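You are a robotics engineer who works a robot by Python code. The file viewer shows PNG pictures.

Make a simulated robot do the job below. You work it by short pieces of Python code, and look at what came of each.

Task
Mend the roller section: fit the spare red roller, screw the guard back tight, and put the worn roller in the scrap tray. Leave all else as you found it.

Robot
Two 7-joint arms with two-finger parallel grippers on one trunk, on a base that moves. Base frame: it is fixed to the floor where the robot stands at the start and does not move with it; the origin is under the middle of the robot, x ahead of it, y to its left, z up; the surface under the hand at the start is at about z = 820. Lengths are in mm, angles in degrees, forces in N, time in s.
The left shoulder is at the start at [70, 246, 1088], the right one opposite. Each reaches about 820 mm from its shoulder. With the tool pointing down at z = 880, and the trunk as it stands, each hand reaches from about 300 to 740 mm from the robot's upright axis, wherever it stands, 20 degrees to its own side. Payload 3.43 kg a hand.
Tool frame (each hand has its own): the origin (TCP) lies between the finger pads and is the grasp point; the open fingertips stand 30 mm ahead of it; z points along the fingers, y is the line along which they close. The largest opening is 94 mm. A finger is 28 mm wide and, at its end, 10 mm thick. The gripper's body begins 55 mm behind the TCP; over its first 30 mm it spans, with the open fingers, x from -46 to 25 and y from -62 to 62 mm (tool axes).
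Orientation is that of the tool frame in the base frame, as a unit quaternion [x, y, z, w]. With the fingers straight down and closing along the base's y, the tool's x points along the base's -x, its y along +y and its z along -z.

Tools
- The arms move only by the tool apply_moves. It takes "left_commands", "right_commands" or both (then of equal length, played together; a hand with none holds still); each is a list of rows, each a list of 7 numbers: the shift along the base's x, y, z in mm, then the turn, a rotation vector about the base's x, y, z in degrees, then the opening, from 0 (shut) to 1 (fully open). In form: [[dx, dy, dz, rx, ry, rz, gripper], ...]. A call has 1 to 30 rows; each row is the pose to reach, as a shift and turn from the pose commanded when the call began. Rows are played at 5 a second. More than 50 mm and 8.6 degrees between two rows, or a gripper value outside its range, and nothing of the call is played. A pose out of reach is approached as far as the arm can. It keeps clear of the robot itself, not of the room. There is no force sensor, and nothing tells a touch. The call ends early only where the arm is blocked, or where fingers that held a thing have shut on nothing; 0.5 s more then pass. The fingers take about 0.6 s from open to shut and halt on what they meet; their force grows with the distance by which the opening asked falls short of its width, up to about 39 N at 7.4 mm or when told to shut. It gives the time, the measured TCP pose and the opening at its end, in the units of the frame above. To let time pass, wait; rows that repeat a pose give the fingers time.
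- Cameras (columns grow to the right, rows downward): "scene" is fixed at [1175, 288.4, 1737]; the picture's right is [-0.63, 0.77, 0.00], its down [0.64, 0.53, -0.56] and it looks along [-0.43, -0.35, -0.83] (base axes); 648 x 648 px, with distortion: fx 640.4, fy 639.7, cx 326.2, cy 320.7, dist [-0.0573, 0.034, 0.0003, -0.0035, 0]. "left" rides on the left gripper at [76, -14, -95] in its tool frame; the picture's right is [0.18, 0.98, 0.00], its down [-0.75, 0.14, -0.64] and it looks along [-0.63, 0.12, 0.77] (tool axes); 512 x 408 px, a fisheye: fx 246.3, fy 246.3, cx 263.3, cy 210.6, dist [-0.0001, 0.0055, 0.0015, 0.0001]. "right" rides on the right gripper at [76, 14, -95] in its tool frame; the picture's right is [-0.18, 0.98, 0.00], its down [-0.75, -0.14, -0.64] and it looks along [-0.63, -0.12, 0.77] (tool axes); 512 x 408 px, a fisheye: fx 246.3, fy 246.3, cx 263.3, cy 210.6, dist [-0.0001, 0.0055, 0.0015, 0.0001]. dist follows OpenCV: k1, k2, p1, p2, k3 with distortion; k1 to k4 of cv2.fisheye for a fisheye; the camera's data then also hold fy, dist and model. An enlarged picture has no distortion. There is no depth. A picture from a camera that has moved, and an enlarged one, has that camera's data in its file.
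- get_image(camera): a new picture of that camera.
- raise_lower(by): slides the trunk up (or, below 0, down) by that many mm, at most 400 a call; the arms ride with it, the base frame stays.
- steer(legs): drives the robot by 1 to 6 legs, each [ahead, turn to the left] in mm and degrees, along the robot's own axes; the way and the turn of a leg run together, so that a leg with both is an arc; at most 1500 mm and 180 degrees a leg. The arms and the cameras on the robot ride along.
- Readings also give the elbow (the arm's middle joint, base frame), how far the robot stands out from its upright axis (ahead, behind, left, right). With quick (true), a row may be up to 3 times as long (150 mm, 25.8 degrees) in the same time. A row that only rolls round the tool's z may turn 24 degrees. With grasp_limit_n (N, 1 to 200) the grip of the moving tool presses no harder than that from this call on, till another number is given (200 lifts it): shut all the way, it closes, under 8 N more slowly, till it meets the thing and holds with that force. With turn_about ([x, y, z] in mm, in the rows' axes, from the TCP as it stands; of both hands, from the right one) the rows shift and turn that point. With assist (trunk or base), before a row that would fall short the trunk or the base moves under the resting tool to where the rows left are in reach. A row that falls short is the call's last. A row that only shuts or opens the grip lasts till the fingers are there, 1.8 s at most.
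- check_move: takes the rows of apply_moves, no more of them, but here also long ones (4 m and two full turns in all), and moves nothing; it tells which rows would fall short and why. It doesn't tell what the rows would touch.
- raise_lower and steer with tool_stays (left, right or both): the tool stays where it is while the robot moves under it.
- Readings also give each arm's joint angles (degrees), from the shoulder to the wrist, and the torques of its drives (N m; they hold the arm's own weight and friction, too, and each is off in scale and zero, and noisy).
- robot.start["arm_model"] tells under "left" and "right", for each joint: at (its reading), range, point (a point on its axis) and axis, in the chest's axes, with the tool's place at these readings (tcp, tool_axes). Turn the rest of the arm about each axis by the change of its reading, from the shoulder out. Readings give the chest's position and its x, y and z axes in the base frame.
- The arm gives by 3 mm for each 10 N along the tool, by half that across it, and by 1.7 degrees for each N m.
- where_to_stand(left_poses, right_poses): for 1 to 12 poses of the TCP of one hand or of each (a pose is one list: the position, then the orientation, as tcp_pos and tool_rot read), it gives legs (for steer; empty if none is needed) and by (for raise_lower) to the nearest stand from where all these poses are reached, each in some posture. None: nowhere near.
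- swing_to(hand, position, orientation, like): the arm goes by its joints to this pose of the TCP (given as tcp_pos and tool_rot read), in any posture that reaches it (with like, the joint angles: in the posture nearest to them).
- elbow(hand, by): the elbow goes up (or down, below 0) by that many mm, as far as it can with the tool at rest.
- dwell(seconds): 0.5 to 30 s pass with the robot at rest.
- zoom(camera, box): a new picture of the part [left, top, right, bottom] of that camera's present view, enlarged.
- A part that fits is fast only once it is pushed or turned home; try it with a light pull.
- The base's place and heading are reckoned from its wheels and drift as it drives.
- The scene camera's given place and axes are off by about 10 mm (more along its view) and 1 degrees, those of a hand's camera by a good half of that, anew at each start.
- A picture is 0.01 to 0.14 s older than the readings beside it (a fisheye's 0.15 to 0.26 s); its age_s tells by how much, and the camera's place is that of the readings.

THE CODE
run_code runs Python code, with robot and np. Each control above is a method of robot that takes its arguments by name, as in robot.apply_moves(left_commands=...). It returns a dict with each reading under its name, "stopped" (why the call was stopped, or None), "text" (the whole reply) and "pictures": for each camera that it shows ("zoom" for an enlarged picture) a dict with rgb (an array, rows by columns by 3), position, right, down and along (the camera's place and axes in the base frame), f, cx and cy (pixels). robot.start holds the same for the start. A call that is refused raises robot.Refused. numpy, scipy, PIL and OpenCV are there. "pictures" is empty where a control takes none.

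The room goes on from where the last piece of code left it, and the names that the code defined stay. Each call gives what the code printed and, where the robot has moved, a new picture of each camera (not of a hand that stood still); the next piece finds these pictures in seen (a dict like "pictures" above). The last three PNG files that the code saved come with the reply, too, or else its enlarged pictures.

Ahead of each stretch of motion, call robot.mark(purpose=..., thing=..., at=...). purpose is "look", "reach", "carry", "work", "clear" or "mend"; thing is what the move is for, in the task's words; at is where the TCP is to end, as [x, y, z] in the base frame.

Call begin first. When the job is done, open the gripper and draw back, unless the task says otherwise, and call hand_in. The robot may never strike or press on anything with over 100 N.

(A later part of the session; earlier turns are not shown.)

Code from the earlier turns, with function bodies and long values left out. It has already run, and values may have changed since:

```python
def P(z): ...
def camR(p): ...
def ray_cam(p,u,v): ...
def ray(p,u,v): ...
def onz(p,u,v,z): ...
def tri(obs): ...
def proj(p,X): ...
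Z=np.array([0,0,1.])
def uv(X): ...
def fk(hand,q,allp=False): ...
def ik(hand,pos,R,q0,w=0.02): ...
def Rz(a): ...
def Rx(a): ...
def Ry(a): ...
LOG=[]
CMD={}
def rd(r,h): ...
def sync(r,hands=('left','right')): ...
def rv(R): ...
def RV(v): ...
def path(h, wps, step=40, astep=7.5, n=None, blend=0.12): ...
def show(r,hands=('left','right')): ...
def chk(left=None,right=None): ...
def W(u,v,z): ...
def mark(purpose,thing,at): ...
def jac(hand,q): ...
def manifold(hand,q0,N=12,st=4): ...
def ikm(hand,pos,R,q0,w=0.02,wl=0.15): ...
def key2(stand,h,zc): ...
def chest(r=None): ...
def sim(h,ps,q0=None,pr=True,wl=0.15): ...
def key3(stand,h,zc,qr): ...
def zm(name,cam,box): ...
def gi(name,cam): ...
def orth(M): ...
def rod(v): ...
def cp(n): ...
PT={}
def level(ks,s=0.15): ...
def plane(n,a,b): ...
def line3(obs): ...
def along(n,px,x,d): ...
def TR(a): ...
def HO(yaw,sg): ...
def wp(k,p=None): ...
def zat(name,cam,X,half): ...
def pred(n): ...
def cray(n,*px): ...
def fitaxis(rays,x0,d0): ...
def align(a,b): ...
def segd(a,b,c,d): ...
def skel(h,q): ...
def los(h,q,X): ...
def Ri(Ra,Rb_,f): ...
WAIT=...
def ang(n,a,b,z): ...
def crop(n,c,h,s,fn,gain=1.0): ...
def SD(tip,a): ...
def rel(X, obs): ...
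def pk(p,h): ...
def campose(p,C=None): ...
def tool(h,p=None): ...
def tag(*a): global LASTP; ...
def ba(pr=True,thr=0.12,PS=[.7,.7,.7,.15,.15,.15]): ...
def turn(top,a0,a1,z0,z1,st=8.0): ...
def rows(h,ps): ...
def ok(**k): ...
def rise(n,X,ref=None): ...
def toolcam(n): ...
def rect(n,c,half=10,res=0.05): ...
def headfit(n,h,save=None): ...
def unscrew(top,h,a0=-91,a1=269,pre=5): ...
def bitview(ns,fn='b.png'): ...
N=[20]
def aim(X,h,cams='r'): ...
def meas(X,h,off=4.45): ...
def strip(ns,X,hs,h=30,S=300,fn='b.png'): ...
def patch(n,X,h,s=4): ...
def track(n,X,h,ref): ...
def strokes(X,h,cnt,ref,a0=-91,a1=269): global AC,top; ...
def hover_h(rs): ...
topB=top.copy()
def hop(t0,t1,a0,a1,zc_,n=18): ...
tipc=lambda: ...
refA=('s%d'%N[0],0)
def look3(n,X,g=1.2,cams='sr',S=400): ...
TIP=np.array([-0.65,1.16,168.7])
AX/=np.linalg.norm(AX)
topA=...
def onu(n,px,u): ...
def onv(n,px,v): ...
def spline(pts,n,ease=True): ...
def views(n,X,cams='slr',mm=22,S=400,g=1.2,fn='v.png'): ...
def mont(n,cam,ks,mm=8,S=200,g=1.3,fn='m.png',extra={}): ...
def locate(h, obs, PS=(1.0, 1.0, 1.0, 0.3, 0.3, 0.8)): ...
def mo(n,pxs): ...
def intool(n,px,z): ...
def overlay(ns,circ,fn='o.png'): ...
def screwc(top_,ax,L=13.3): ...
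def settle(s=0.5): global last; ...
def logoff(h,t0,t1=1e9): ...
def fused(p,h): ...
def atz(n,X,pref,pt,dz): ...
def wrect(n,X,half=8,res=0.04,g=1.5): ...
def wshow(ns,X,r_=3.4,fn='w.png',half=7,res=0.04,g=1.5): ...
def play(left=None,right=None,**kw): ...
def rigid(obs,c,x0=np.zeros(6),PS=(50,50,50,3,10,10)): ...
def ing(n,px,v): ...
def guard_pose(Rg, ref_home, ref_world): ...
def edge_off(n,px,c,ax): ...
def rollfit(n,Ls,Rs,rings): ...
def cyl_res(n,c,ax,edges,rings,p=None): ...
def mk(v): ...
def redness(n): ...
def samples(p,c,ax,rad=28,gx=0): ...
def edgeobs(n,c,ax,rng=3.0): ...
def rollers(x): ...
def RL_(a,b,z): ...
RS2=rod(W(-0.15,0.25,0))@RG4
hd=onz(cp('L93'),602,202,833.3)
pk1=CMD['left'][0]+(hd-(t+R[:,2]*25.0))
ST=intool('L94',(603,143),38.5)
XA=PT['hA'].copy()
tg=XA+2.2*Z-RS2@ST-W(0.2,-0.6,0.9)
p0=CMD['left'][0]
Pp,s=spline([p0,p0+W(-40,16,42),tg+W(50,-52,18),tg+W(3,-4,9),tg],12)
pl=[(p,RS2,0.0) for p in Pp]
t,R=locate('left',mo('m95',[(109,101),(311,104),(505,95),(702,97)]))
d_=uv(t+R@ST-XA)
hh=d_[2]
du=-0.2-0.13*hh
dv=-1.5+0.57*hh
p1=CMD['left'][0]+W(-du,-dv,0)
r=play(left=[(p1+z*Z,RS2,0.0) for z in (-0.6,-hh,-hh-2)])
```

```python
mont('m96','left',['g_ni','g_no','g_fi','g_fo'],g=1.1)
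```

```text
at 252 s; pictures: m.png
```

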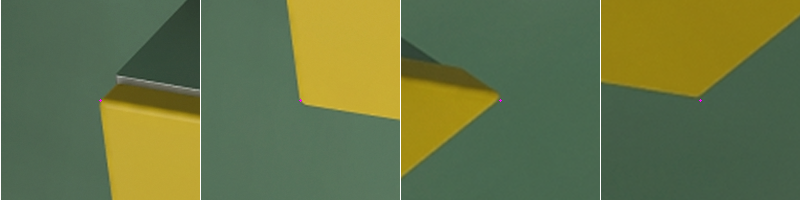

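```python
t,R=locate('left',mo('m96',[(100,100),(302,104),(501,97),(698,98)])); d_=uv(t+R@ST-XA); print('tip',d_, intool('L96',(219,260),24.5),intool('L95',(611,294),24.5))
```

```text
corr [-0.07  0.1   0.01 -0.01 -0.05 -0.04] res mm [0.16 0.17 0.09 0.1 ]
true-cmd uv [ 0.52 -0.62  0.6 ] rot uv [ 0.17 -0.22 -0.09] at tips [ 0.64 -0.53  0.6 ]
tip [ 0.95  0.39 -2.21] [ 0.27  0.12 24.5 ] [ 0.34  0.27 24.5 ]
at 252 s; pictures: none, as the robot has not moved
```

```python
p1=CMD['left'][0]+W(-0.65,-0.1,0)
r=play(left=[(p1+z*Z,RS2,0.0) for z in (-0.4,-1.8,-3.3)]); settle()
views('97',XA+[0,0,4],cams='l',g=1.5,mm=14); mont('m97','left',['g_ni','g_no','g_fi','g_fo'],g=1.1)
```

```text
left pos [ 597.2 -318.6  920.2] uv [675.89 -36.36 920.2 ] d [ 0.52 -1.43  2.72] dR [ 0.09 -0.24  0.16] w 10.1 
   q [110.9, 10.0, 68.3, 119.9, -57.6, -76.8, 48.3] tq [11.14, 4.16, 7.21, -2.88, 0.08, -0.16, -0.21] elb [ 789.  248. 1248.]
t 253.2 stopped None chest [380.1, -107.5, 1152.6] [381.0, -106.5, -38.0]
at 254 s; pictures: scene, left, v.png, m.png
```

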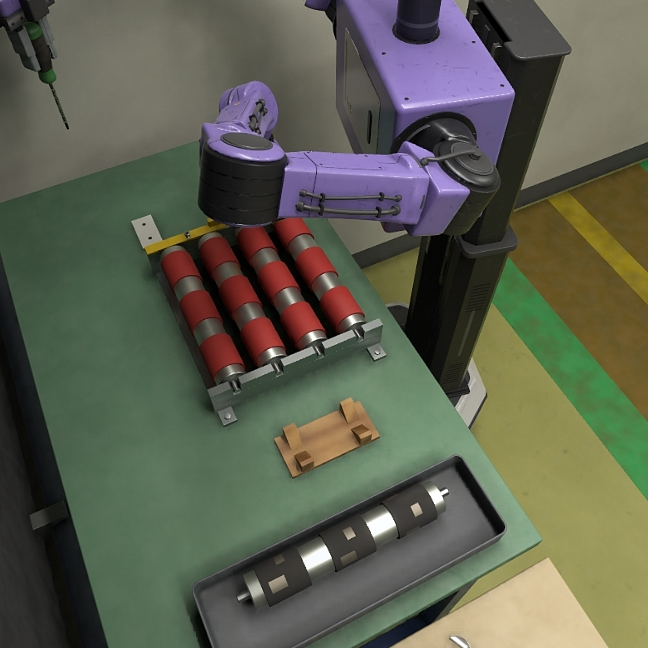

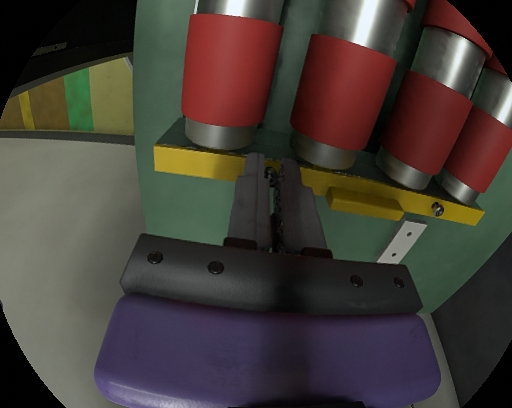

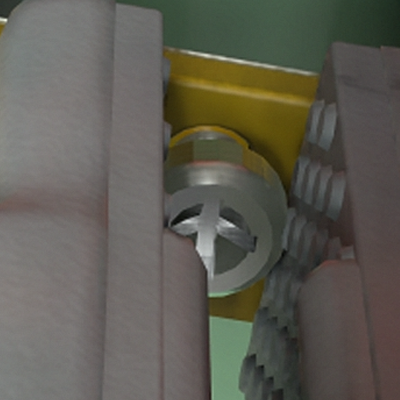

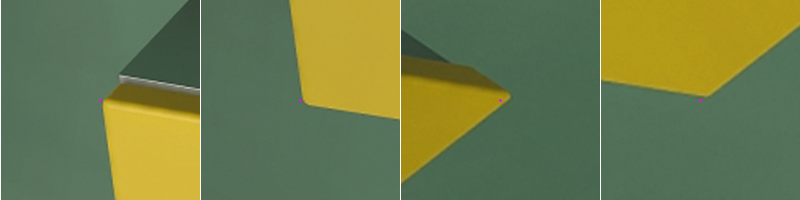

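```python
t,R=locate('left',mo('m97',[(103,100),(304,104),(512,96),(707,97)])); print('tip',uv(t+R@ST-XA))
p0=CMD['left'][0]; pW,RW=WAIT
Pp,s=spline([p0+1*Z,p0+W(2,3,28),W(730,30,975),W(805,130,978),pW],16)
pl=[(p0+1*Z,RS2,0.22)]+[(p,Ri(RS2,RW,float(np.clip((si-0.2)/0.8,0,1))),float(np.interp(si,[0.15,0.8],[0.24,0.7]))) for p,si in zip(Pp,s)]
qs=sim('left',pl[4::4]); print(los('left',qs[-1],PT['sA']),los('left',qs[-1],PT['sB']))
if ok(left=pl):
    mark('clear','guard screw',pW); r=play(left=pl)
    zat('s98A','scene',PT['sA'],54); zat('s98B','scene',PT['sB'],54)
    print(track('s98A',PT['sA'],5,refA),track('s98B',PT['sB'],5,('s7a',0)))
    wshow(['s98A','s98B','l97','l92'],[PT['sA']+5*Z,PT['sB']+5*Z]*2,r_=5.2,res=0.05,g=1.3)
```

```text
corr [-0.26  0.06 -0.06  0.    0.   -0.11] res mm [0.15 0.16 0.13 0.13]
true-cmd uv [ 0.5  -0.72  0.72] rot uv [ 0.15 -0.16 -0.12] at tips [ 0.58 -0.64  0.72]
tip [ 0.23  0.18 -5.39]
[697.  -9. 965.] [116.  19.  71. 123. -50. -82.  44.] 0.0 el [ 781.  296. 1267.]
[775.  84. 977.] [114.  50.  69. 131. -57. -82.  20.] 0.0 el [ 748.  443. 1226.]
[821. 183. 976.] [111.  78.  69. 132. -56. -82.  -9.] 0.0 el [ 659.  539. 1174.]
[825. 255. 970.] [111.  95.  68. 131. -51. -85. -29.] 0.0 el [ 585.  570. 1143.]
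[254, 110, 110, 155] [349, 105, 105, 137]
every row is in reach
left pos [ 853.4 -118.8  971.4] uv [823.65 252.99 971.4 ] d [-2.07 -1.25  1.4 ] dR [ 0.16 -0.25  0.26] w 65.8 
   q [110.9, 95.1, 68.3, 131.6, -51.1, -85.1, -27.9] tq [6.23, -1.55, 7.42, -1.53, 0.42, 0.23, -0.26] elb [ 583.  565. 1142.]
t 257.6 stopped None chest [382.2, -107.3, 1151.0] [381.0, -106.5, -38.0]
(np.float64(5.0), np.float64(-0.0), 13.8) (np.float64(5.04), np.float64(0.07), 8.6)
at 258 s; pictures: scene, left, w.png
```

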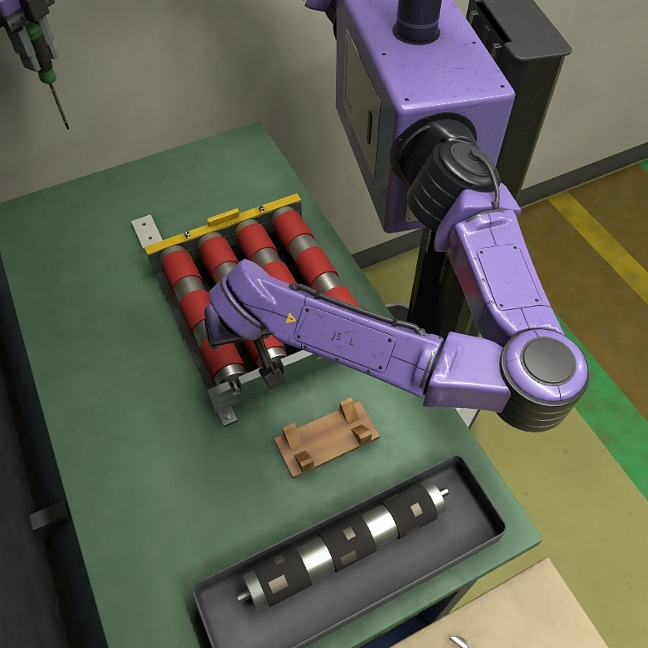

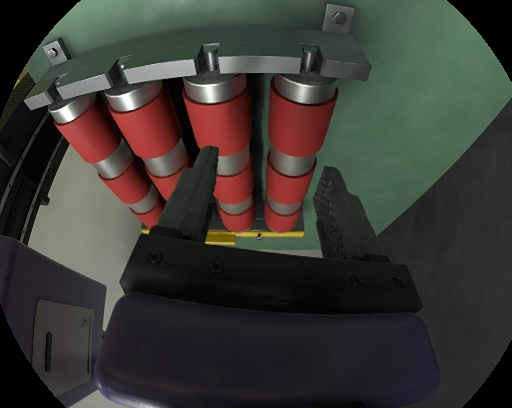

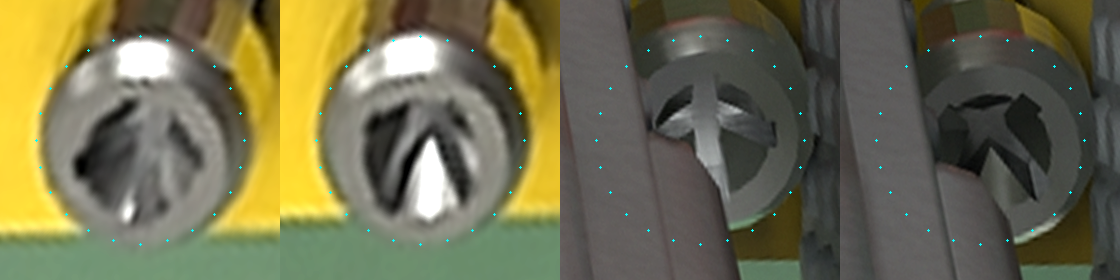

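```python
top=topB+W(0.8,0.3,0); n=15; AC=229
Pp,s=spline([tipc(),W(885,-90,955),top+W(6,-3,26),top+12*Z],n)
pr_=[SD(p,125+(AC-125)*min(1,(i+1)/(n-1))) for i,p in enumerate(Pp)]
qs=sim('right',pr_[2::3])
if ok(right=pr_):
    mark('reach','guard screw',pr_[-1][0]); r=play(right=pr_); settle()
    w,q=aim(PT['sB'],5,cams='slr'); bitview(['r37','r%d'%N[0]],'d.png')
```

```text
[ 938. -236. 1159.] [ 113.   25.   85.   60.  -26. -131.  -76.] 0.0 el [ 631. -340. 1257.]
[ 918. -166. 1147.] [ 110.   23.   91.   70.  -27. -131.  -86.] 0.0 el [ 640. -333. 1247.]
[ 889.  -98. 1126.] [ 106.   20.   96.   79.  -30. -130.  -97.] 0.0 el [ 652. -321. 1231.]
[ 843.  -49. 1099.] [ 100.   19.  100.   91.  -33. -130. -107.] 0.0 el [ 660. -319. 1206.]
[ 820.  -36. 1069.] [  94.   19.  103.   98.  -37. -130. -116.] 0.0 el [ 663. -322. 1177.]
every row is in reach
right pos [ 725.5 -379.8 1067.4] uv [ 818.04  -37.61 1067.4 ] d [-2.58 -0.45 -1.14] dR [ 0.07 -0.6   0.24] w 29.9 
   q [94.0, 20.0, 102.6, 98.5, -38.0, -128.6, -116.5] tq [13.78, 0.16, 7.71, -0.07, -0.06, 0.01, -0.04] elb [ 656. -325. 1178.]
t 261.1 stopped None chest [382.1, -107.6, 1151.3] [381.0, -106.5, -38.0]
aim 39 [ 0.12 -1.04] uv [-0.71  0.77] 5.46 0.67 h 8.3
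at 262 s; pictures: scene, right, v.png, d.png
```

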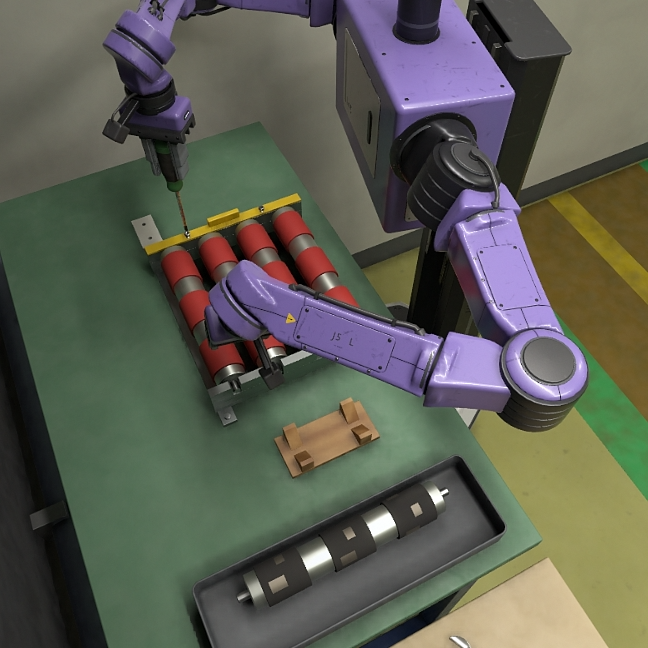

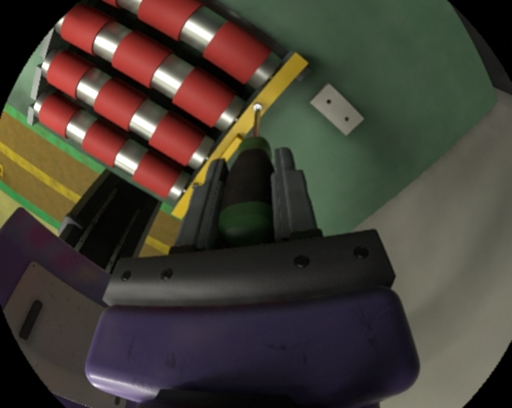

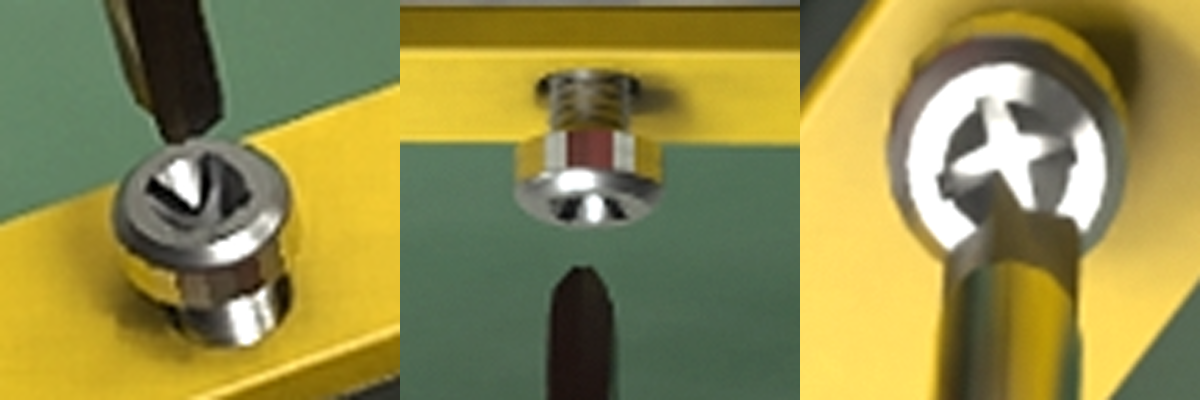

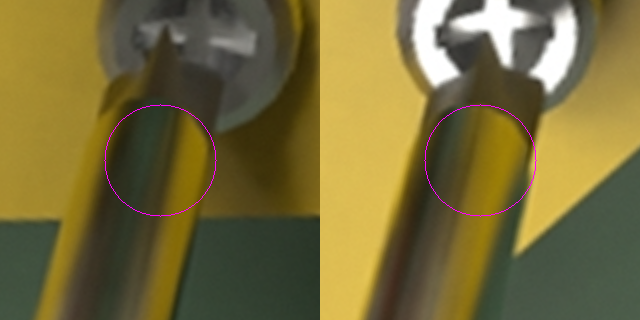

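```python
top=top+W(-0.1,0.6,0)
def screwin(top,h,a0,a1,pre=4.5,slow=0):
    dh=(a1-a0)/360; ps=[SD(top+[0,0,h+z],a0) for z in (2,-1.5,-pre)]
    if slow: ps+=turn(top,a0,a0-slow,h-pre,h-pre,st=12)
    return ps+turn(top,a0-slow,a1,h-pre,h+dh-pre,st=22.6)
ps=screwin(top,5,229,-105,slow=36)
if ok(right=ps):
    mark('work','guard screw',ps[-1][0]); r=play(right=ps); AC=-105
    N[0]+=1; n=str(N[0]); look3(n,PT['sB']+[0,0,4],cams='slr'); print(track('s'+n,PT['sB'],4,('s7a',0)))
```

```text
every row is in reach
right pos [ 727.2 -375.6 1059.4] uv [ 817.8   -33.08 1059.4 ] d [-0.92  2.99  3.29] dR [ 0.09 -0.85  0.05] w 29.9 
   q [156.4, -8.2, 34.8, 98.5, 10.7, -67.2, 149.3] tq [7.26, 4.05, 0.13, -2.51, 0.19, -0.59, 0.0] elb [ 547. -166. 1400.]
t 266.2 stopped None chest [381.7, -106.9, 1150.9] [381.0, -106.5, -38.0]
(np.float64(4.0), np.float64(-0.0), 10.3)
at 266 s; pictures: scene, right, v.png
```

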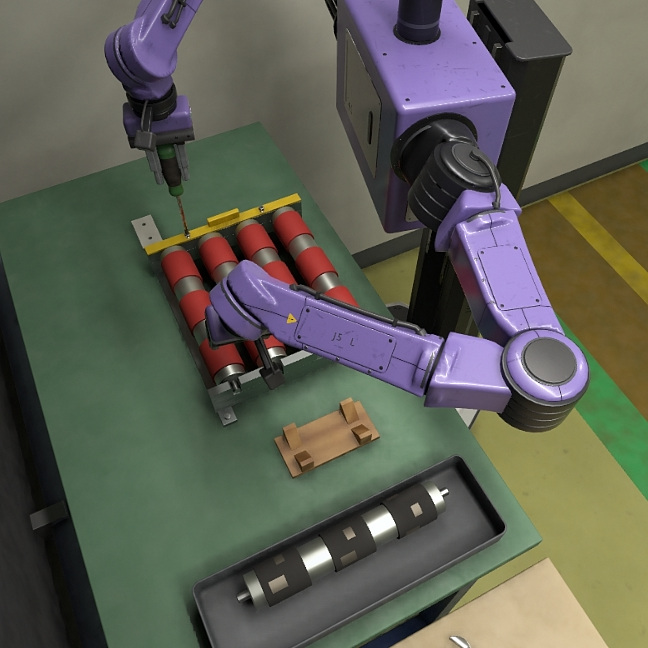

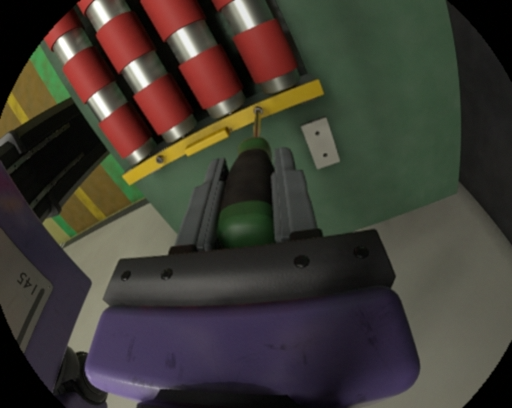

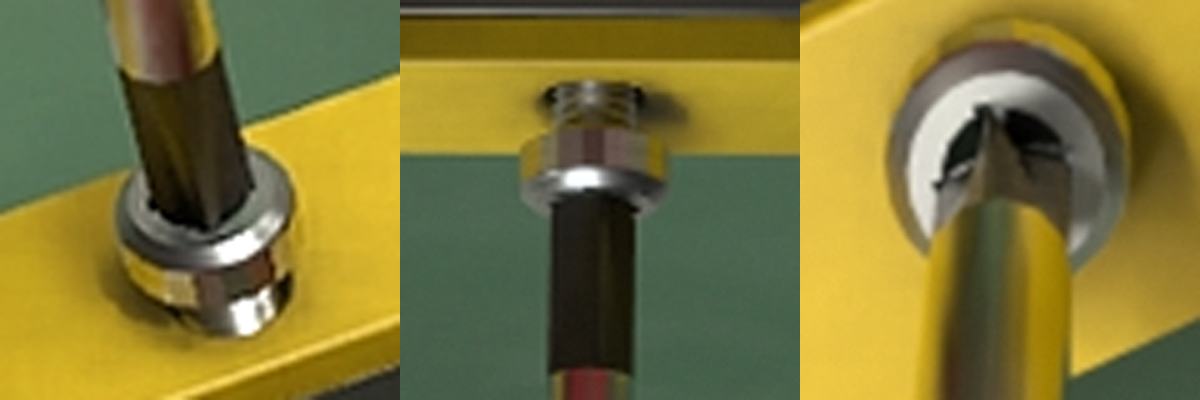

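```python
def hover_h(rs): return (CMD['right'][0]+CMD['right'][1]@TIP)[2]-top[2]-rs+0.4
def instrokes(X,h,cnt,ref,a0,a1,cams='slr'):
    global top,AC
    dh=(a1-a0)/360
    for it in range(cnt):
        p3=[SD(top+[0,0,h+z],AC) for z in (1,6)]+turn(top,AC,a0,h+7,h+6,st=22.6); mark('work','guard screw',p3[-1][0]); r=play(right=p3,quiet=True); AC=a0
        if r['stopped']: break
        w,q=aim(X,h)
        if np.linalg.norm(w)>2 or q<0.5: break
        top=top+w*0.5
        ps=screwin(top,h,a0,a1)
        if not ok(right=ps): break
        mark('work','guard screw',ps[-1][0]); r=play(right=ps); AC=a1
        N[0]+=1; n=str(N[0]); look3(n,X+[0,0,h+dh],cams=cams); t=track('s'+n,X,h+dh,ref); print('rise',n,t)
        if r['stopped'] or not abs(t[0]-h-dh)<0.25 or abs(t[1])>0.25: break
        h+=dh
    return h
hB_=instrokes(PT['sB'],4.07,3,('s7a',0),255,-105); print(hB_); topB=top.copy()
```

```text
aim 41 [0.08 1.12] uv [ 1.1  -0.21] 5.05 0.72 h 6.4
every row is in reach
right pos [ 728.1 -376.4 1058.4] uv [ 818.96  -33.43 1058.4 ] d [-0.47  2.52  3.29] dR [ 0.   -0.38  0.57] w 29.8 
   q [154.2, -6.1, 36.9, 98.1, 6.5, -68.1, 152.6] tq [7.73, 3.69, 0.46, -2.91, 0.15, -0.27, 0.02] elb [ 559. -178. 1398.]
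t 274.7 stopped None chest [380.0, -106.4, 1152.6] [381.0, -106.5, -38.0]
rise 42 (np.float64(3.07), np.float64(-0.0), 12.0)
aim 43 [-0.35 -0.44] uv [-0.52 -0.22] 5.0 0.71 h 6.4
every row is in reach
right pos [ 727.  -378.3 1057.1] uv [ 818.76  -35.61 1057.1 ] d [-1.29  0.61  2.99] dR [ 0.45 -0.8   0.16] w 29.8 
   q [152.8, -3.8, 38.5, 98.7, 3.1, -67.8, 155.3] tq [7.26, 4.11, 1.18, -2.92, 0.25, -0.29, 0.03] elb [ 560. -192. 1398.]
t 283.3 stopped None chest [380.2, -107.5, 1152.2] [381.0, -106.5, -38.0]
rise 44 (np.float64(1.97), np.float64(0.02), 11.1)
aim 45 [-0.25  0.27] uv [ 0.19 -0.31] 4.99 0.71 h 6.4
every row is in reach
right pos [ 726.2 -378.4 1055.4] uv [ 818.08  -36.04 1055.4 ] d [-2.11  0.69  2.29] dR [ 0.35 -0.85  0.31] w 29.8 
   q [152.8, -3.8, 38.4, 98.7, 3.2, -67.8, 154.9] tq [7.45, 4.27, 0.85, -3.23, -0.04, -0.24, 0.03] elb [ 559. -189. 1397.]
t 291.9 stopped None chest [380.0, -107.2, 1153.4] [381.0, -106.5, -38.0]
rise 46 (np.float64(0.97), np.float64(0.02), 10.6)
1.0700000000000003
at 292 s; pictures: scene, v.png
```

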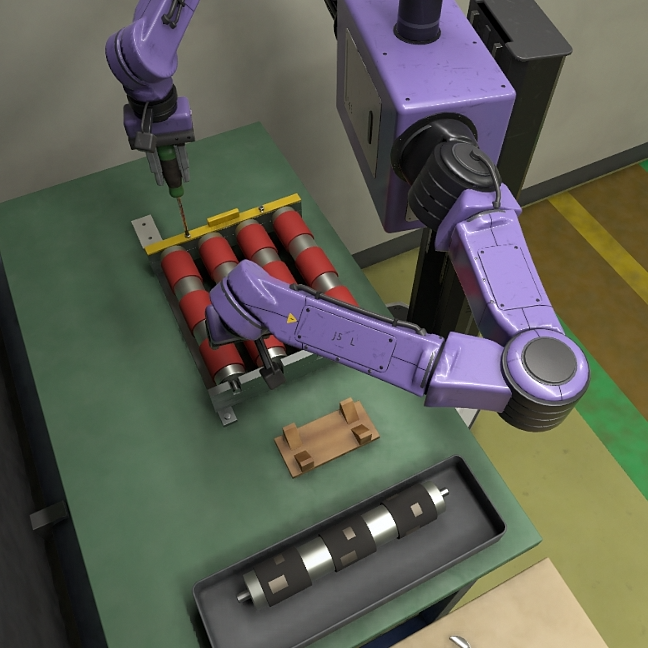

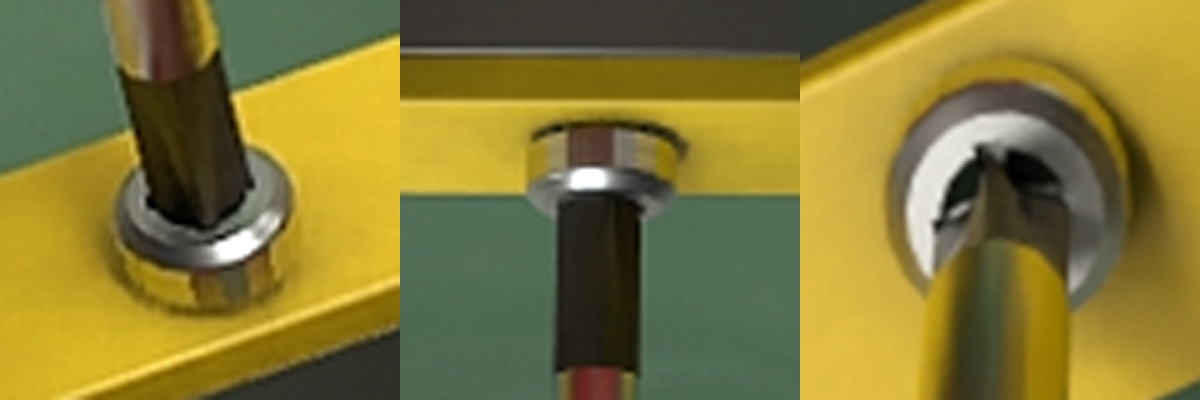

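```python
l0=[SD(top+[0,0,1+z],-105) for z in (1,7)]; top=topA+W(0.8,0.2,0)
ps=l0+hop(topB+8*Z,top+12*Z,-105,275,920)
qs=sim('right',ps[4::3])
if ok(right=ps):
    mark('reach','guard screw',ps[-1][0]); r=play(right=ps,quick=True); AC=275; settle()
    w,q=aim(PT['sA'],5,cams='sr'); bitview(['r45','r%d'%N[0]],'d.png')
```

```text
[ 813.  -36. 1085.] [145.   8.  51.  98. -11. -80. 109.] 0.0 el [ 577. -248. 1380.]
[ 782.  -37. 1089.] [135.  18.  66. 105. -23. -90.  63.] 0.0 el [ 591. -303. 1346.]
[ 740.  -37. 1089.] [ 124.   26.   80.  114.  -29. -101.   17.] 0.0 el [ 603. -343. 1300.]
[ 701.  -37. 1089.] [ 110.   30.   95.  122.  -30. -114.  -30.] 0.0 el [ 619. -362. 1247.]
[ 678.  -37. 1086.] [  95.   28.  109.  126.  -26. -131.  -76.] 0.0 el [ 639. -359. 1185.]
[ 676.  -36. 1069.] [  90.   27.  109.  127.  -28. -133. -137.] 0.0 el [ 642. -357. 1164.]
every row is in reach
right pos [ 596.  -317.5 1067.6] uv [ 674.34  -35.87 1067.6 ] d [-1.37  1.32 -0.98] dR [ 0.54 -0.4   0.05] w 29.8 
   q [85.7, 25.5, 113.4, 127.7, -25.5, -139.7, -131.0] tq [11.43, 0.78, 6.34, -0.59, 0.03, 0.05, -0.06] elb [ 645. -352. 1141.]
t 296.5 stopped None chest [380.7, -108.9, 1151.5] [381.0, -106.5, -38.0]
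aim 47 [-1.34  0.59] uv [ 0.7  -1.28] 5.24 0.64 h 7.4
at 297 s; pictures: scene, right, v.png, d.png
```

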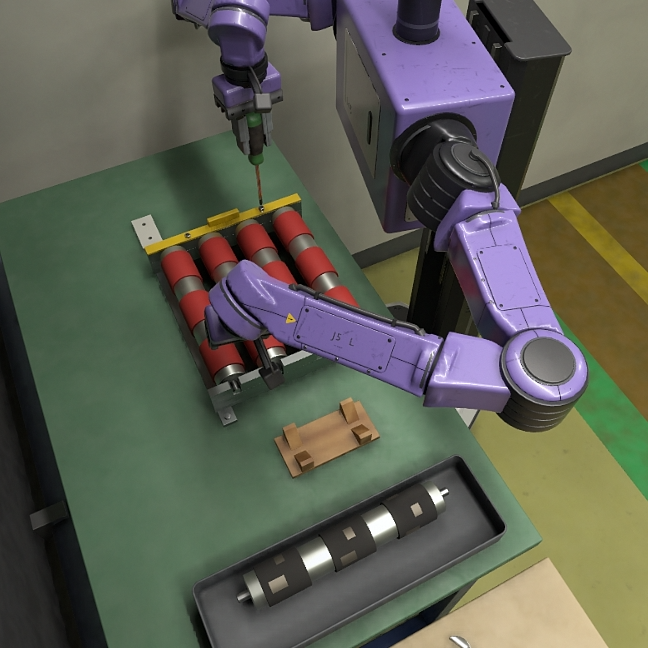

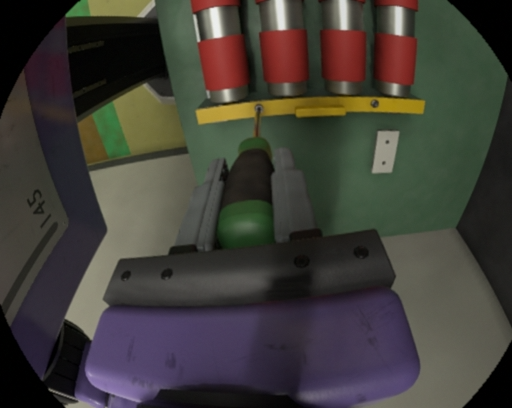

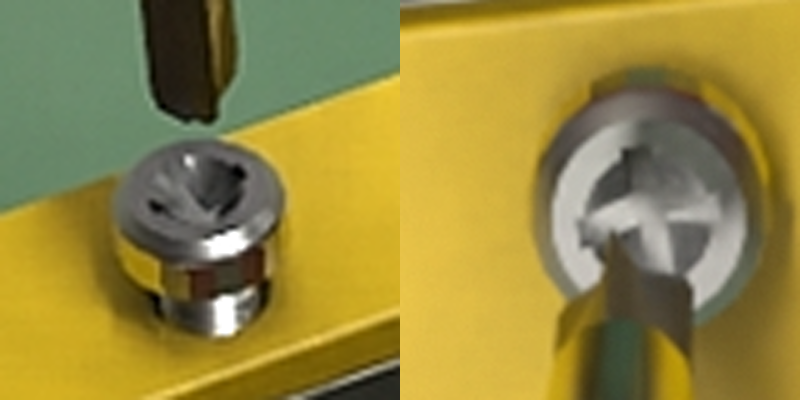

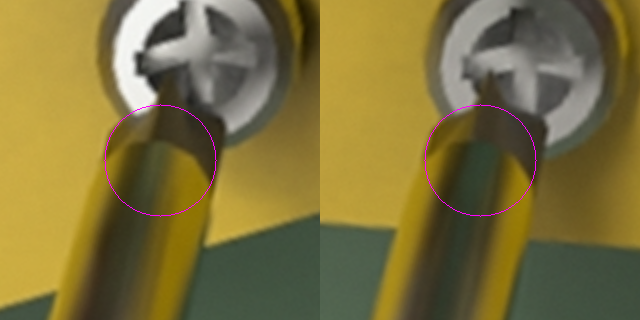

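```python
top=top+w
def settip(x_,y_):
    global TIP,AX
    TIP=np.array([x_,y_,168.7]); AX=np.array([(x_+0.5)/168.7,y_/168.7,1.]); AX/=np.linalg.norm(AX); PT['R:tip']=TIP.copy(); PT['R:col']=TIP-AX*15.5
settip(-2.4,1.45)
ps=screwin(top,5,277,-88,slow=36)
if ok(right=ps):
    mark('work','guard screw',ps[-1][0]); r=play(right=ps); AC=-88
    N[0]+=1; n=str(N[0]); look3(n,PT['sA']+[0,0,4],cams='sr'); print(track('s'+n,PT['sA'],4,refA)); bitview(['r47','r'+n],'d.png')
```

```text
every row is in reach
right pos [ 595.5 -318.4 1059.8] uv [ 674.27  -36.9  1059.8 ] d [-1.97  1.86  3.72] dR [ 0.61 -0.65  0.41] w 29.8 
   q [165.7, 12.1, 49.5, 128.7, -5.7, -61.4, 152.8] tq [4.05, 2.07, 1.22, -2.12, -0.19, -0.06, 0.01] elb [ 481. -251. 1424.]
t 301.8 stopped None chest [380.8, -107.5, 1153.1] [381.0, -106.5, -38.0]
(np.float64(3.86), np.float64(-0.07), 10.7)
at 302 s; pictures: scene, right, v.png, d.png
```

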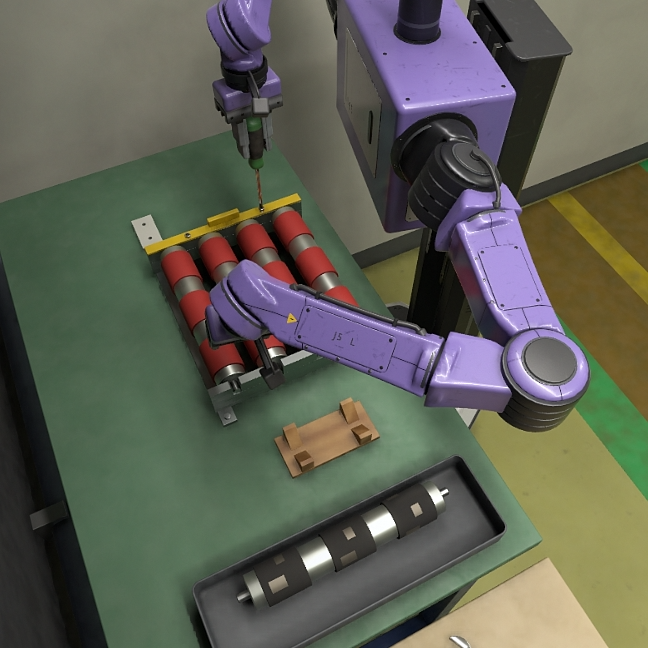

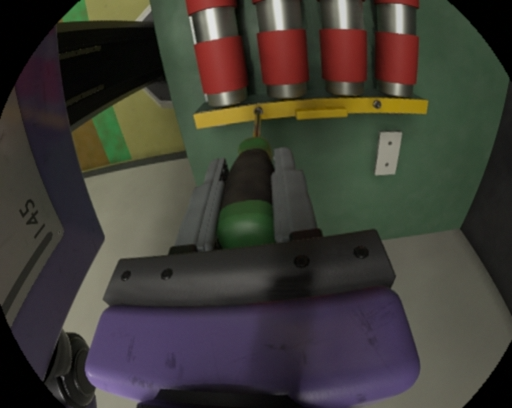

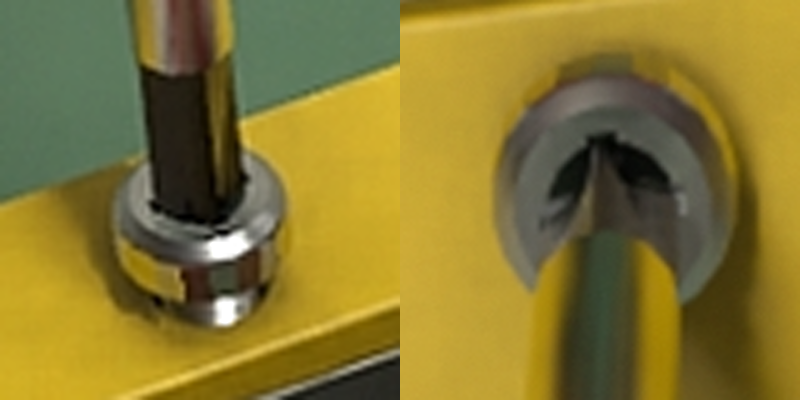

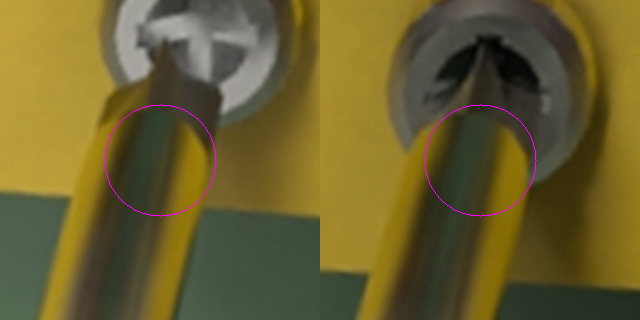

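```python
hA_=instrokes(PT['sA'],3.95,3,refA,272,-88,cams='sr'); print(hA_); bitview(['r%d'%(N[0]-k) for k in (5,3,1,0)],'d.png')
```

```text
aim 49 [ 0.83 -0.45] uv [-0.47  0.81] 5.24 0.65 h 6.4
every row is in reach
right pos [ 596.6 -318.7 1058.1] uv [ 675.39  -36.71 1058.1 ] d [-0.83  1.09  3.06] dR [ 0.45 -0.62  0.41] w 29.8 
   q [164.6, 12.8, 50.4, 128.6, -7.2, -62.0, 154.7] tq [3.85, 2.07, 0.88, -1.93, 0.21, -0.18, 0.03] elb [ 485. -256. 1422.]
t 310.8 stopped None chest [380.9, -107.9, 1151.2] [381.0, -106.5, -38.0]
rise 50 (np.float64(2.81), np.float64(-0.07), 10.8)
aim 51 [-0.08 -0.06] uv [-0.06 -0.09] 5.18 0.67 h 6.4
every row is in reach
right pos [ 596.4 -316.5 1056.9] uv [ 674.28  -34.8  1056.9 ] d [-0.99  3.32  2.86] dR [ 0.13 -0.56  0.25] w 29.8 
   q [164.5, 12.5, 50.6, 128.7, -7.5, -61.7, 155.1] tq [4.04, 2.25, 0.9, -2.26, 0.24, -0.17, 0.02] elb [ 486. -251. 1422.]
t 319.4 stopped None chest [379.9, -107.5, 1153.2] [381.0, -106.5, -38.0]
rise 52 (np.float64(1.81), np.float64(-0.07), 9.1)
aim 53 [0.4  0.61] uv [0.59 0.42] 5.22 0.71 h 6.4
every row is in reach
right pos [ 596.8 -318.4 1056.9] uv [ 675.45  -36.35 1056.9 ] d [-0.94  1.35  3.86] dR [ 0.39 -0.53  0.57] w 29.8 
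   q [164.2, 12.7, 50.4, 128.8, -7.7, -61.5, 154.8] tq [4.1, 1.99, 0.81, -2.04, 0.07, -0.37, -0.04] elb [ 489. -255. 1421.]
t 328.8 stopped None chest [380.4, -107.0, 1152.4] [381.0, -106.5, -38.0]
rise 54 (np.float64(0.81), np.float64(-0.07), 12.1)
0.9500000000000002
at 329 s; pictures: scene, right, v.png, d.png
```

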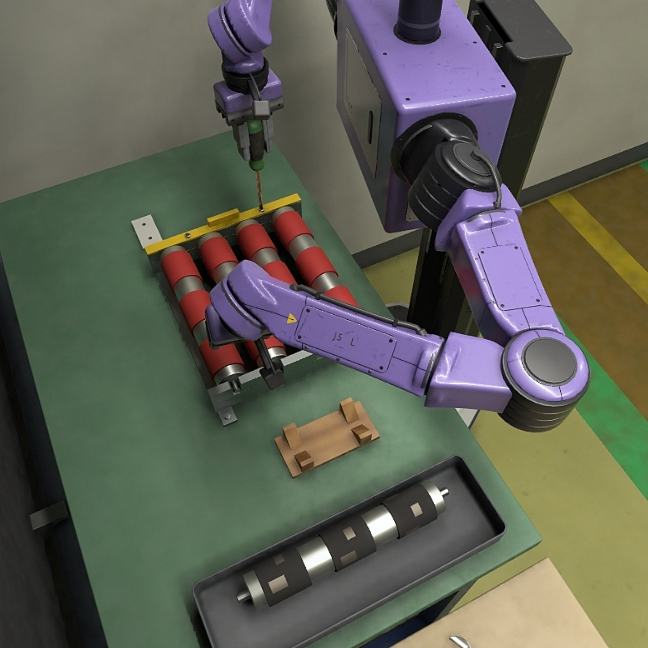

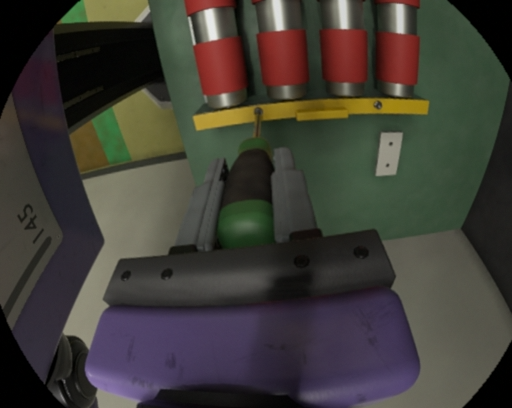

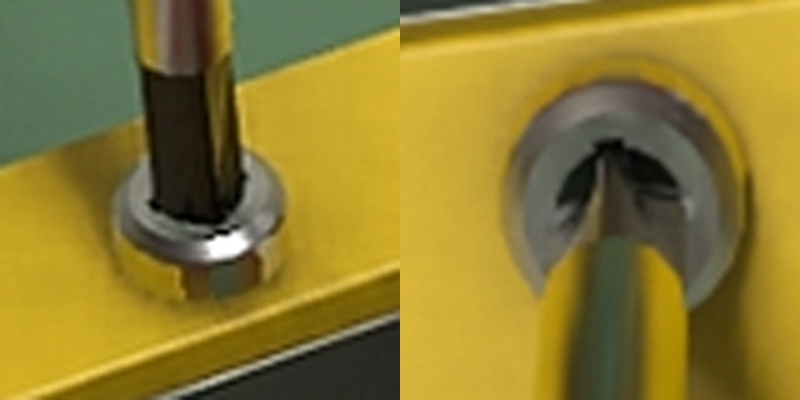

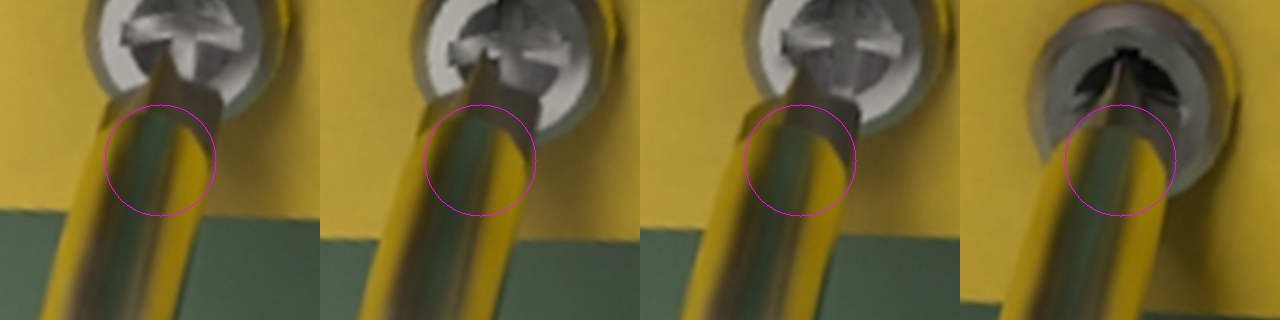

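```python
settip(-3.4,1.4); h=0.95
p3=[SD(top+[0,0,h+z],AC) for z in (1,6)]+turn(top,AC,272,h+7,h+6,st=22.6); mark('work','guard screw',p3[-1][0]); r=play(right=p3,quiet=True); AC=272
w,q=aim(PT['sA'],h)
def state(r):
    p,R=rd(r,'right'); print('a',AC,'tq7',r['right_joint torques'][6],'lag',round(rv(R@CMD['right'][1].T)[2],2),'z',p[2],'w',r['right_gripper_width'],'j7',r['right_joint angles'][6],'tq1,4',r['right_joint torques'][0],r['right_joint torques'][3]); return abs(r['right_joint torques'][6])
if np.linalg.norm(w)<2 and q>0.5:
    top=top+0.5*w
    ps=[SD(top+[0,0,h+z],272) for z in (2,-1.5,-4.5)]+turn(top,272,2,h-4.5,-8.5,st=22.6)
    if ok(right=ps):
        r=play(right=ps); AC=2; tq=state(r)
        while tq<0.15 and AC>-85 and not r['stopped']:
            r=play(right=turn(top,AC,AC-15,-8.5,-8.5,st=15.1),quiet=True); AC-=15; tq=state(r)
        N[0]+=1; n=str(N[0]); look3(n,PT['sA'],cams='sr'); print(track('s'+n,PT['sA'],0,refA))
```

```text
aim 55 [ 0.37 -0.39] uv [-0.4   0.36] 4.79 0.69 h 6.4
every row is in reach
right pos [ 595.3 -317.4 1055.2] uv [ 673.66  -36.08 1055.2 ] d [-1.68  2.37  7.09] dR [-0.06 -0.48  0.16] w 29.8 
   q [146.3, 22.8, 63.1, 128.0, -23.7, -75.7, 87.1] tq [3.54, -0.56, 0.17, 0.22, 0.39, -0.12, 0.0] elb [ 545. -317. 1374.]
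t 336.8 stopped None chest [380.2, -108.8, 1152.3] [381.0, -106.5, -38.0]
a 2 tq7 0.0 lag 0.16 z 1055.2 w 29.8 j7 87.1 tq1,4 3.54 0.22
a -13 tq7 0.0 lag 0.3 z 1057.0 w 29.8 j7 97.1 tq1,4 3.78 0.1
a -28 tq7 0.01 lag 0.28 z 1056.4 w 29.8 j7 108.4 tq1,4 3.39 0.29
a -43 tq7 0.02 lag 0.33 z 1056.4 w 29.8 j7 117.8 tq1,4 3.06 0.0
a -58 tq7 0.0 lag 0.38 z 1056.3 w 29.8 j7 132.1 tq1,4 3.22 0.01
a -73 tq7 0.0 lag 0.45 z 1055.1 w 29.8 j7 141.4 tq1,4 2.77 -0.39
a -88 tq7 0.02 lag 0.41 z 1055.1 w 29.8 j7 152.0 tq1,4 1.67 0.14
(np.float64(0.0), np.float64(-0.0), 7.6)
at 341 s; pictures: scene, v.png
```

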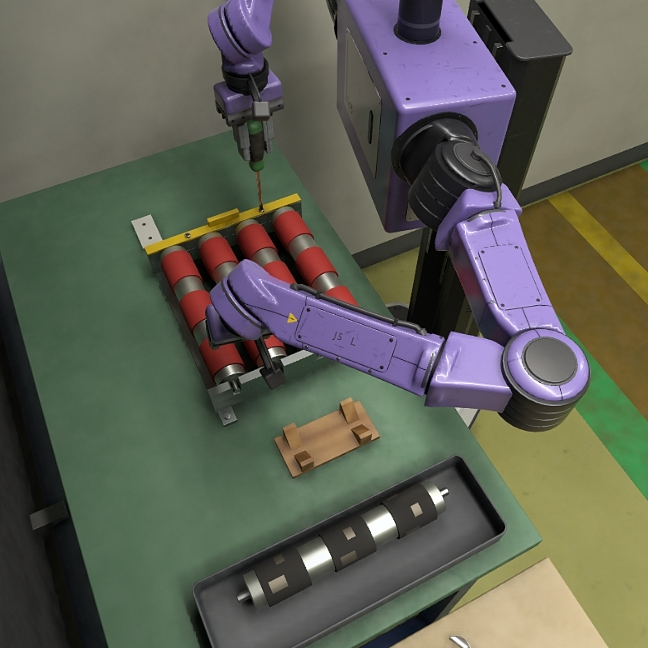

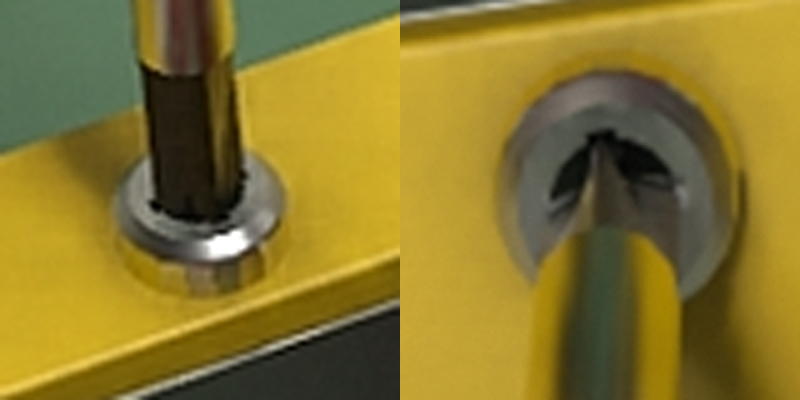

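```python
print(top, AC, topA, topB, uv(top), tipc(), CMD['right'])
```

```text
[ 597.44 -319.97  887.87] -88 [ 596.37 -319.11  887.87] [ 727.99 -379.45  887.83] [676.69 -37.5  887.87] [ 597.44 -319.97  879.37] [array([ 597.64, -319.51, 1048.11]), array([[ 0.39,  0.92, -0.  ],
       [ 0.92, -0.39,  0.02],
       [ 0.02, -0.01, -1.  ]]), 0.0]
at 341 s; pictures: none, as the robot has not moved
```

```python
N[0]+=1; n=str(N[0]); look3(n,PT['sA'],cams='slr'); print(n, track('s'+n,PT['sA'],0,refA)); print(PT['sA'],PT['sB'],TIP, refA)
```

```text
57 (np.float64(0.0), np.float64(-0.0), 7.6)
[ 596.29 -317.37  889.27] [ 727.22 -377.87  889.23] [ -3.4   1.4 168.7] ('s29', 0)
at 341 s; pictures: v.png
```

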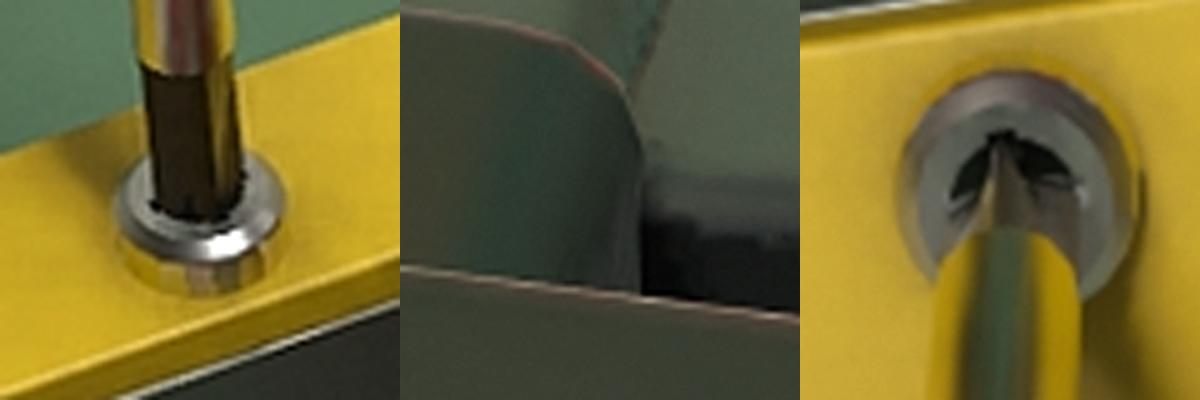

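```python
for i,(r,c) in enumerate(LOG):
    p,R=rd(r,'right'); 
    if abs(uv(p)[1]+36)<8 and p[2]<1075:
        a=np.degrees(np.arctan2(*(R[:,0][[1,0]])))
        print(i,round(r.get('time',r.get('t',0)),1) if isinstance(r.get('time',0),(int,float)) else '',uv(p).round(1),round(c['right'][0][2],1),'j7',r['right_joint angles'][6],'tq7',r['right_joint torques'][6],'lag',round(rv(R@c['right'][1].T)[2],2))
```

```text
7 40.2 [ 818.2  -33.2 1065.9] 1066.0 j7 134.0 tq7 0.01 lag -0.01
8 41.4 [ 817.8  -35.3 1054.4] 1052.0 j7 133.7 tq7 0.0 lag -0.15
9 43.5 [ 817.8  -35.6 1054.5] 1049.5 j7 100.2 tq7 -0.03 lag -0.33
10 46.0 [ 818.8  -36.2 1056.1] 1051.5 j7 -76.6 tq7 -0.09 lag -0.24
11 47.7 [ 818.   -35.3 1061.8] 1062.5 j7 -152.1 tq7 0.0 lag -0.15
12 51.4 [ 820.   -36.3 1061.8] 1062.5 j7 134.0 tq7 0.02 lag 0.17
13 56.1 [ 818.9  -35.5 1065. ] 1065.5 j7 -154.0 tq7 -0.02 lag -0.09
14 59.9 [ 818.3  -36.  1063.6] 1063.5 j7 134.8 tq7 0.02 lag 0.01
15 64.9 [ 818.1  -37.8 1065.7] 1066.5 j7 -152.5 tq7 0.02 lag -0.25
16 68.6 [ 820.8  -37.4 1064. ] 1064.5 j7 135.3 tq7 0.01 lag 0.11
17 73.3 [ 819.4  -37.5 1064.8] 1067.5 j7 -151.5 tq7 -0.03 lag -0.25
18 77.0 [ 818.3  -36.1 1063.4] 1065.5 j7 134.8 tq7 -0.02 lag 0.11
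19 81.9 [ 819.1  -36.  1067.7] 1068.5 j7 -151.9 tq7 -0.05 lag 0.01
20 85.6 [ 819.1  -35.  1065.1] 1066.5 j7 135.3 tq7 0.01 lag 0.17
21 90.3 [ 819.6  -36.4 1068.2] 1069.5 j7 -152.1 tq7 0.01 lag -0.15
22 94.4 [ 675.3  -37.6 1062.6] 1063.6 j7 161.5 tq7 0.02 lag -0.09
23 99.9 [ 674.   -36.6 1065.4] 1064.6 j7 -122.8 tq7 0.02 lag -0.09
24 103.8 [ 674.9  -37.6 1060.6] 1062.6 j7 156.3 tq7 0.0 lag 0.01
25 108.5 [ 675.7  -36.1 1065.1] 1065.6 j7 -124.2 tq7 -0.01 lag -0.15
26 112.3 [ 676.   -36.1 1062.6] 1063.6 j7 156.0 tq7 -0.01 lag 0.17
27 117.1 [ 676.5  -37.  1065. ] 1066.6 j7 -124.1 tq7 -0.01 lag -0.15
28 120.9 [ 676.   -38.  1063.8] 1064.6 j7 156.3 tq7 0.01 lag 0.01
29 125.8 [ 674.8  -38.9 1067.1] 1067.6 j7 -123.0 tq7 0.04 lag -0.15
30 129.7 [ 675.6  -38.9 1065.5] 1065.6 j7 159.7 tq7 -0.05 lag 0.01
31 134.7 [ 675.6  -35.7 1068.9] 1069.6 j7 -155.0 tq7 0.01 lag -0.03
83 261.1 [ 818.   -37.6 1067.4] 1068.5 j7 -116.5 tq7 -0.04 lag 0.24
84 266.2 [ 817.8  -33.1 1059.4] 1056.1 j7 149.3 tq7 0.0 lag 0.05
85 270.4 [ 816.5  -34.9 1065.4] 1066.6 j7 -135.4 tq7 -0.05 lag -0.05
86 274.7 [ 819.   -33.4 1058.4] 1055.1 j7 152.6 tq7 0.02 lag 0.57
87 278.8 [ 818.1  -34.6 1064.9] 1065.6 j7 -133.9 tq7 -0.04 lag 0.05
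88 283.3 [ 818.8  -35.6 1057.1] 1054.1 j7 155.3 tq7 0.03 lag 0.16
89 287.5 [ 819.5  -35.4 1063. ] 1064.6 j7 -133.7 tq7 -0.03 lag 0.05
90 291.9 [ 818.1  -36.  1055.4] 1053.1 j7 154.9 tq7 0.03 lag 0.31
91 296.5 [ 674.3  -35.9 1067.6] 1068.6 j7 -131.0 tq7 -0.06 lag 0.05
92 301.8 [ 674.3  -36.9 1059.8] 1056.1 j7 152.8 tq7 0.01 lag 0.41
93 306.4 [ 674.5  -37.8 1065.6] 1066.5 j7 -127.7 tq7 0.01 lag 0.16
94 310.8 [ 675.4  -36.7 1058.1] 1055.0 j7 154.7 tq7 0.03 lag 0.41
95 315.0 [ 674.7  -35.2 1063. ] 1065.5 j7 -127.8 tq7 -0.02 lag -0.1
96 319.4 [ 674.3  -34.8 1056.9] 1054.0 j7 155.1 tq7 0.02 lag 0.25
97 324.4 [ 674.5  -36.7 1063.7] 1064.5 j7 -127.9 tq7 0.02 lag 0.16
98 328.8 [ 675.4  -36.3 1056.9] 1053.0 j7 154.8 tq7 -0.04 lag 0.57
99 333.2 [ 675.1  -35.4 1063. ] 1063.6 j7 -128.5 tq7 0.03 lag 0.31
100 336.8 [ 673.7  -36.1 1055.2] 1048.1 j7 87.1 tq7 0.0 lag 0.16
101 337.5 [ 673.7  -36.5 1057. ] 1048.1 j7 97.1 tq7 0.0 lag 0.3
102 338.2 [ 674.3  -35.6 1056.4] 1048.1 j7 108.4 tq7 0.01 lag 0.28
103 338.9 [ 674.5  -36.  1056.4] 1048.1 j7 117.8 tq7 0.02 lag 0.33
104 339.7 [ 674.8  -35.9 1056.3] 1048.1 j7 132.1 tq7 0.0 lag 0.38
105 340.3 [ 674.6  -35.7 1055.1] 1048.1 j7 141.4 tq7 0.0 lag 0.45
106 341.1 [ 674.6  -35.5 1055.1] 1048.1 j7 152.0 tq7 0.02 lag 0.41
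at 341 s; pictures: none, as the robot has not moved
```

```python
X=PT['sA']; h=0.0
p3=[SD(top+[0,0,h+z],AC) for z in (0,6)]+turn(top,AC,182,h+7,h+6,st=22.6)
mark('work','guard screw',p3[-1][0]); r=play(right=p3,quiet=True); AC=182
w,q=aim(X,h,'sr'); bitview(['r57','r'+str(N[0])],'d.png')
```

```text
aim 58 [-0.81 -3.04] uv [-0.92  3.01] 5.33 0.68 h 6.4
at 345 s; pictures: scene, right, v.png, d.png
```

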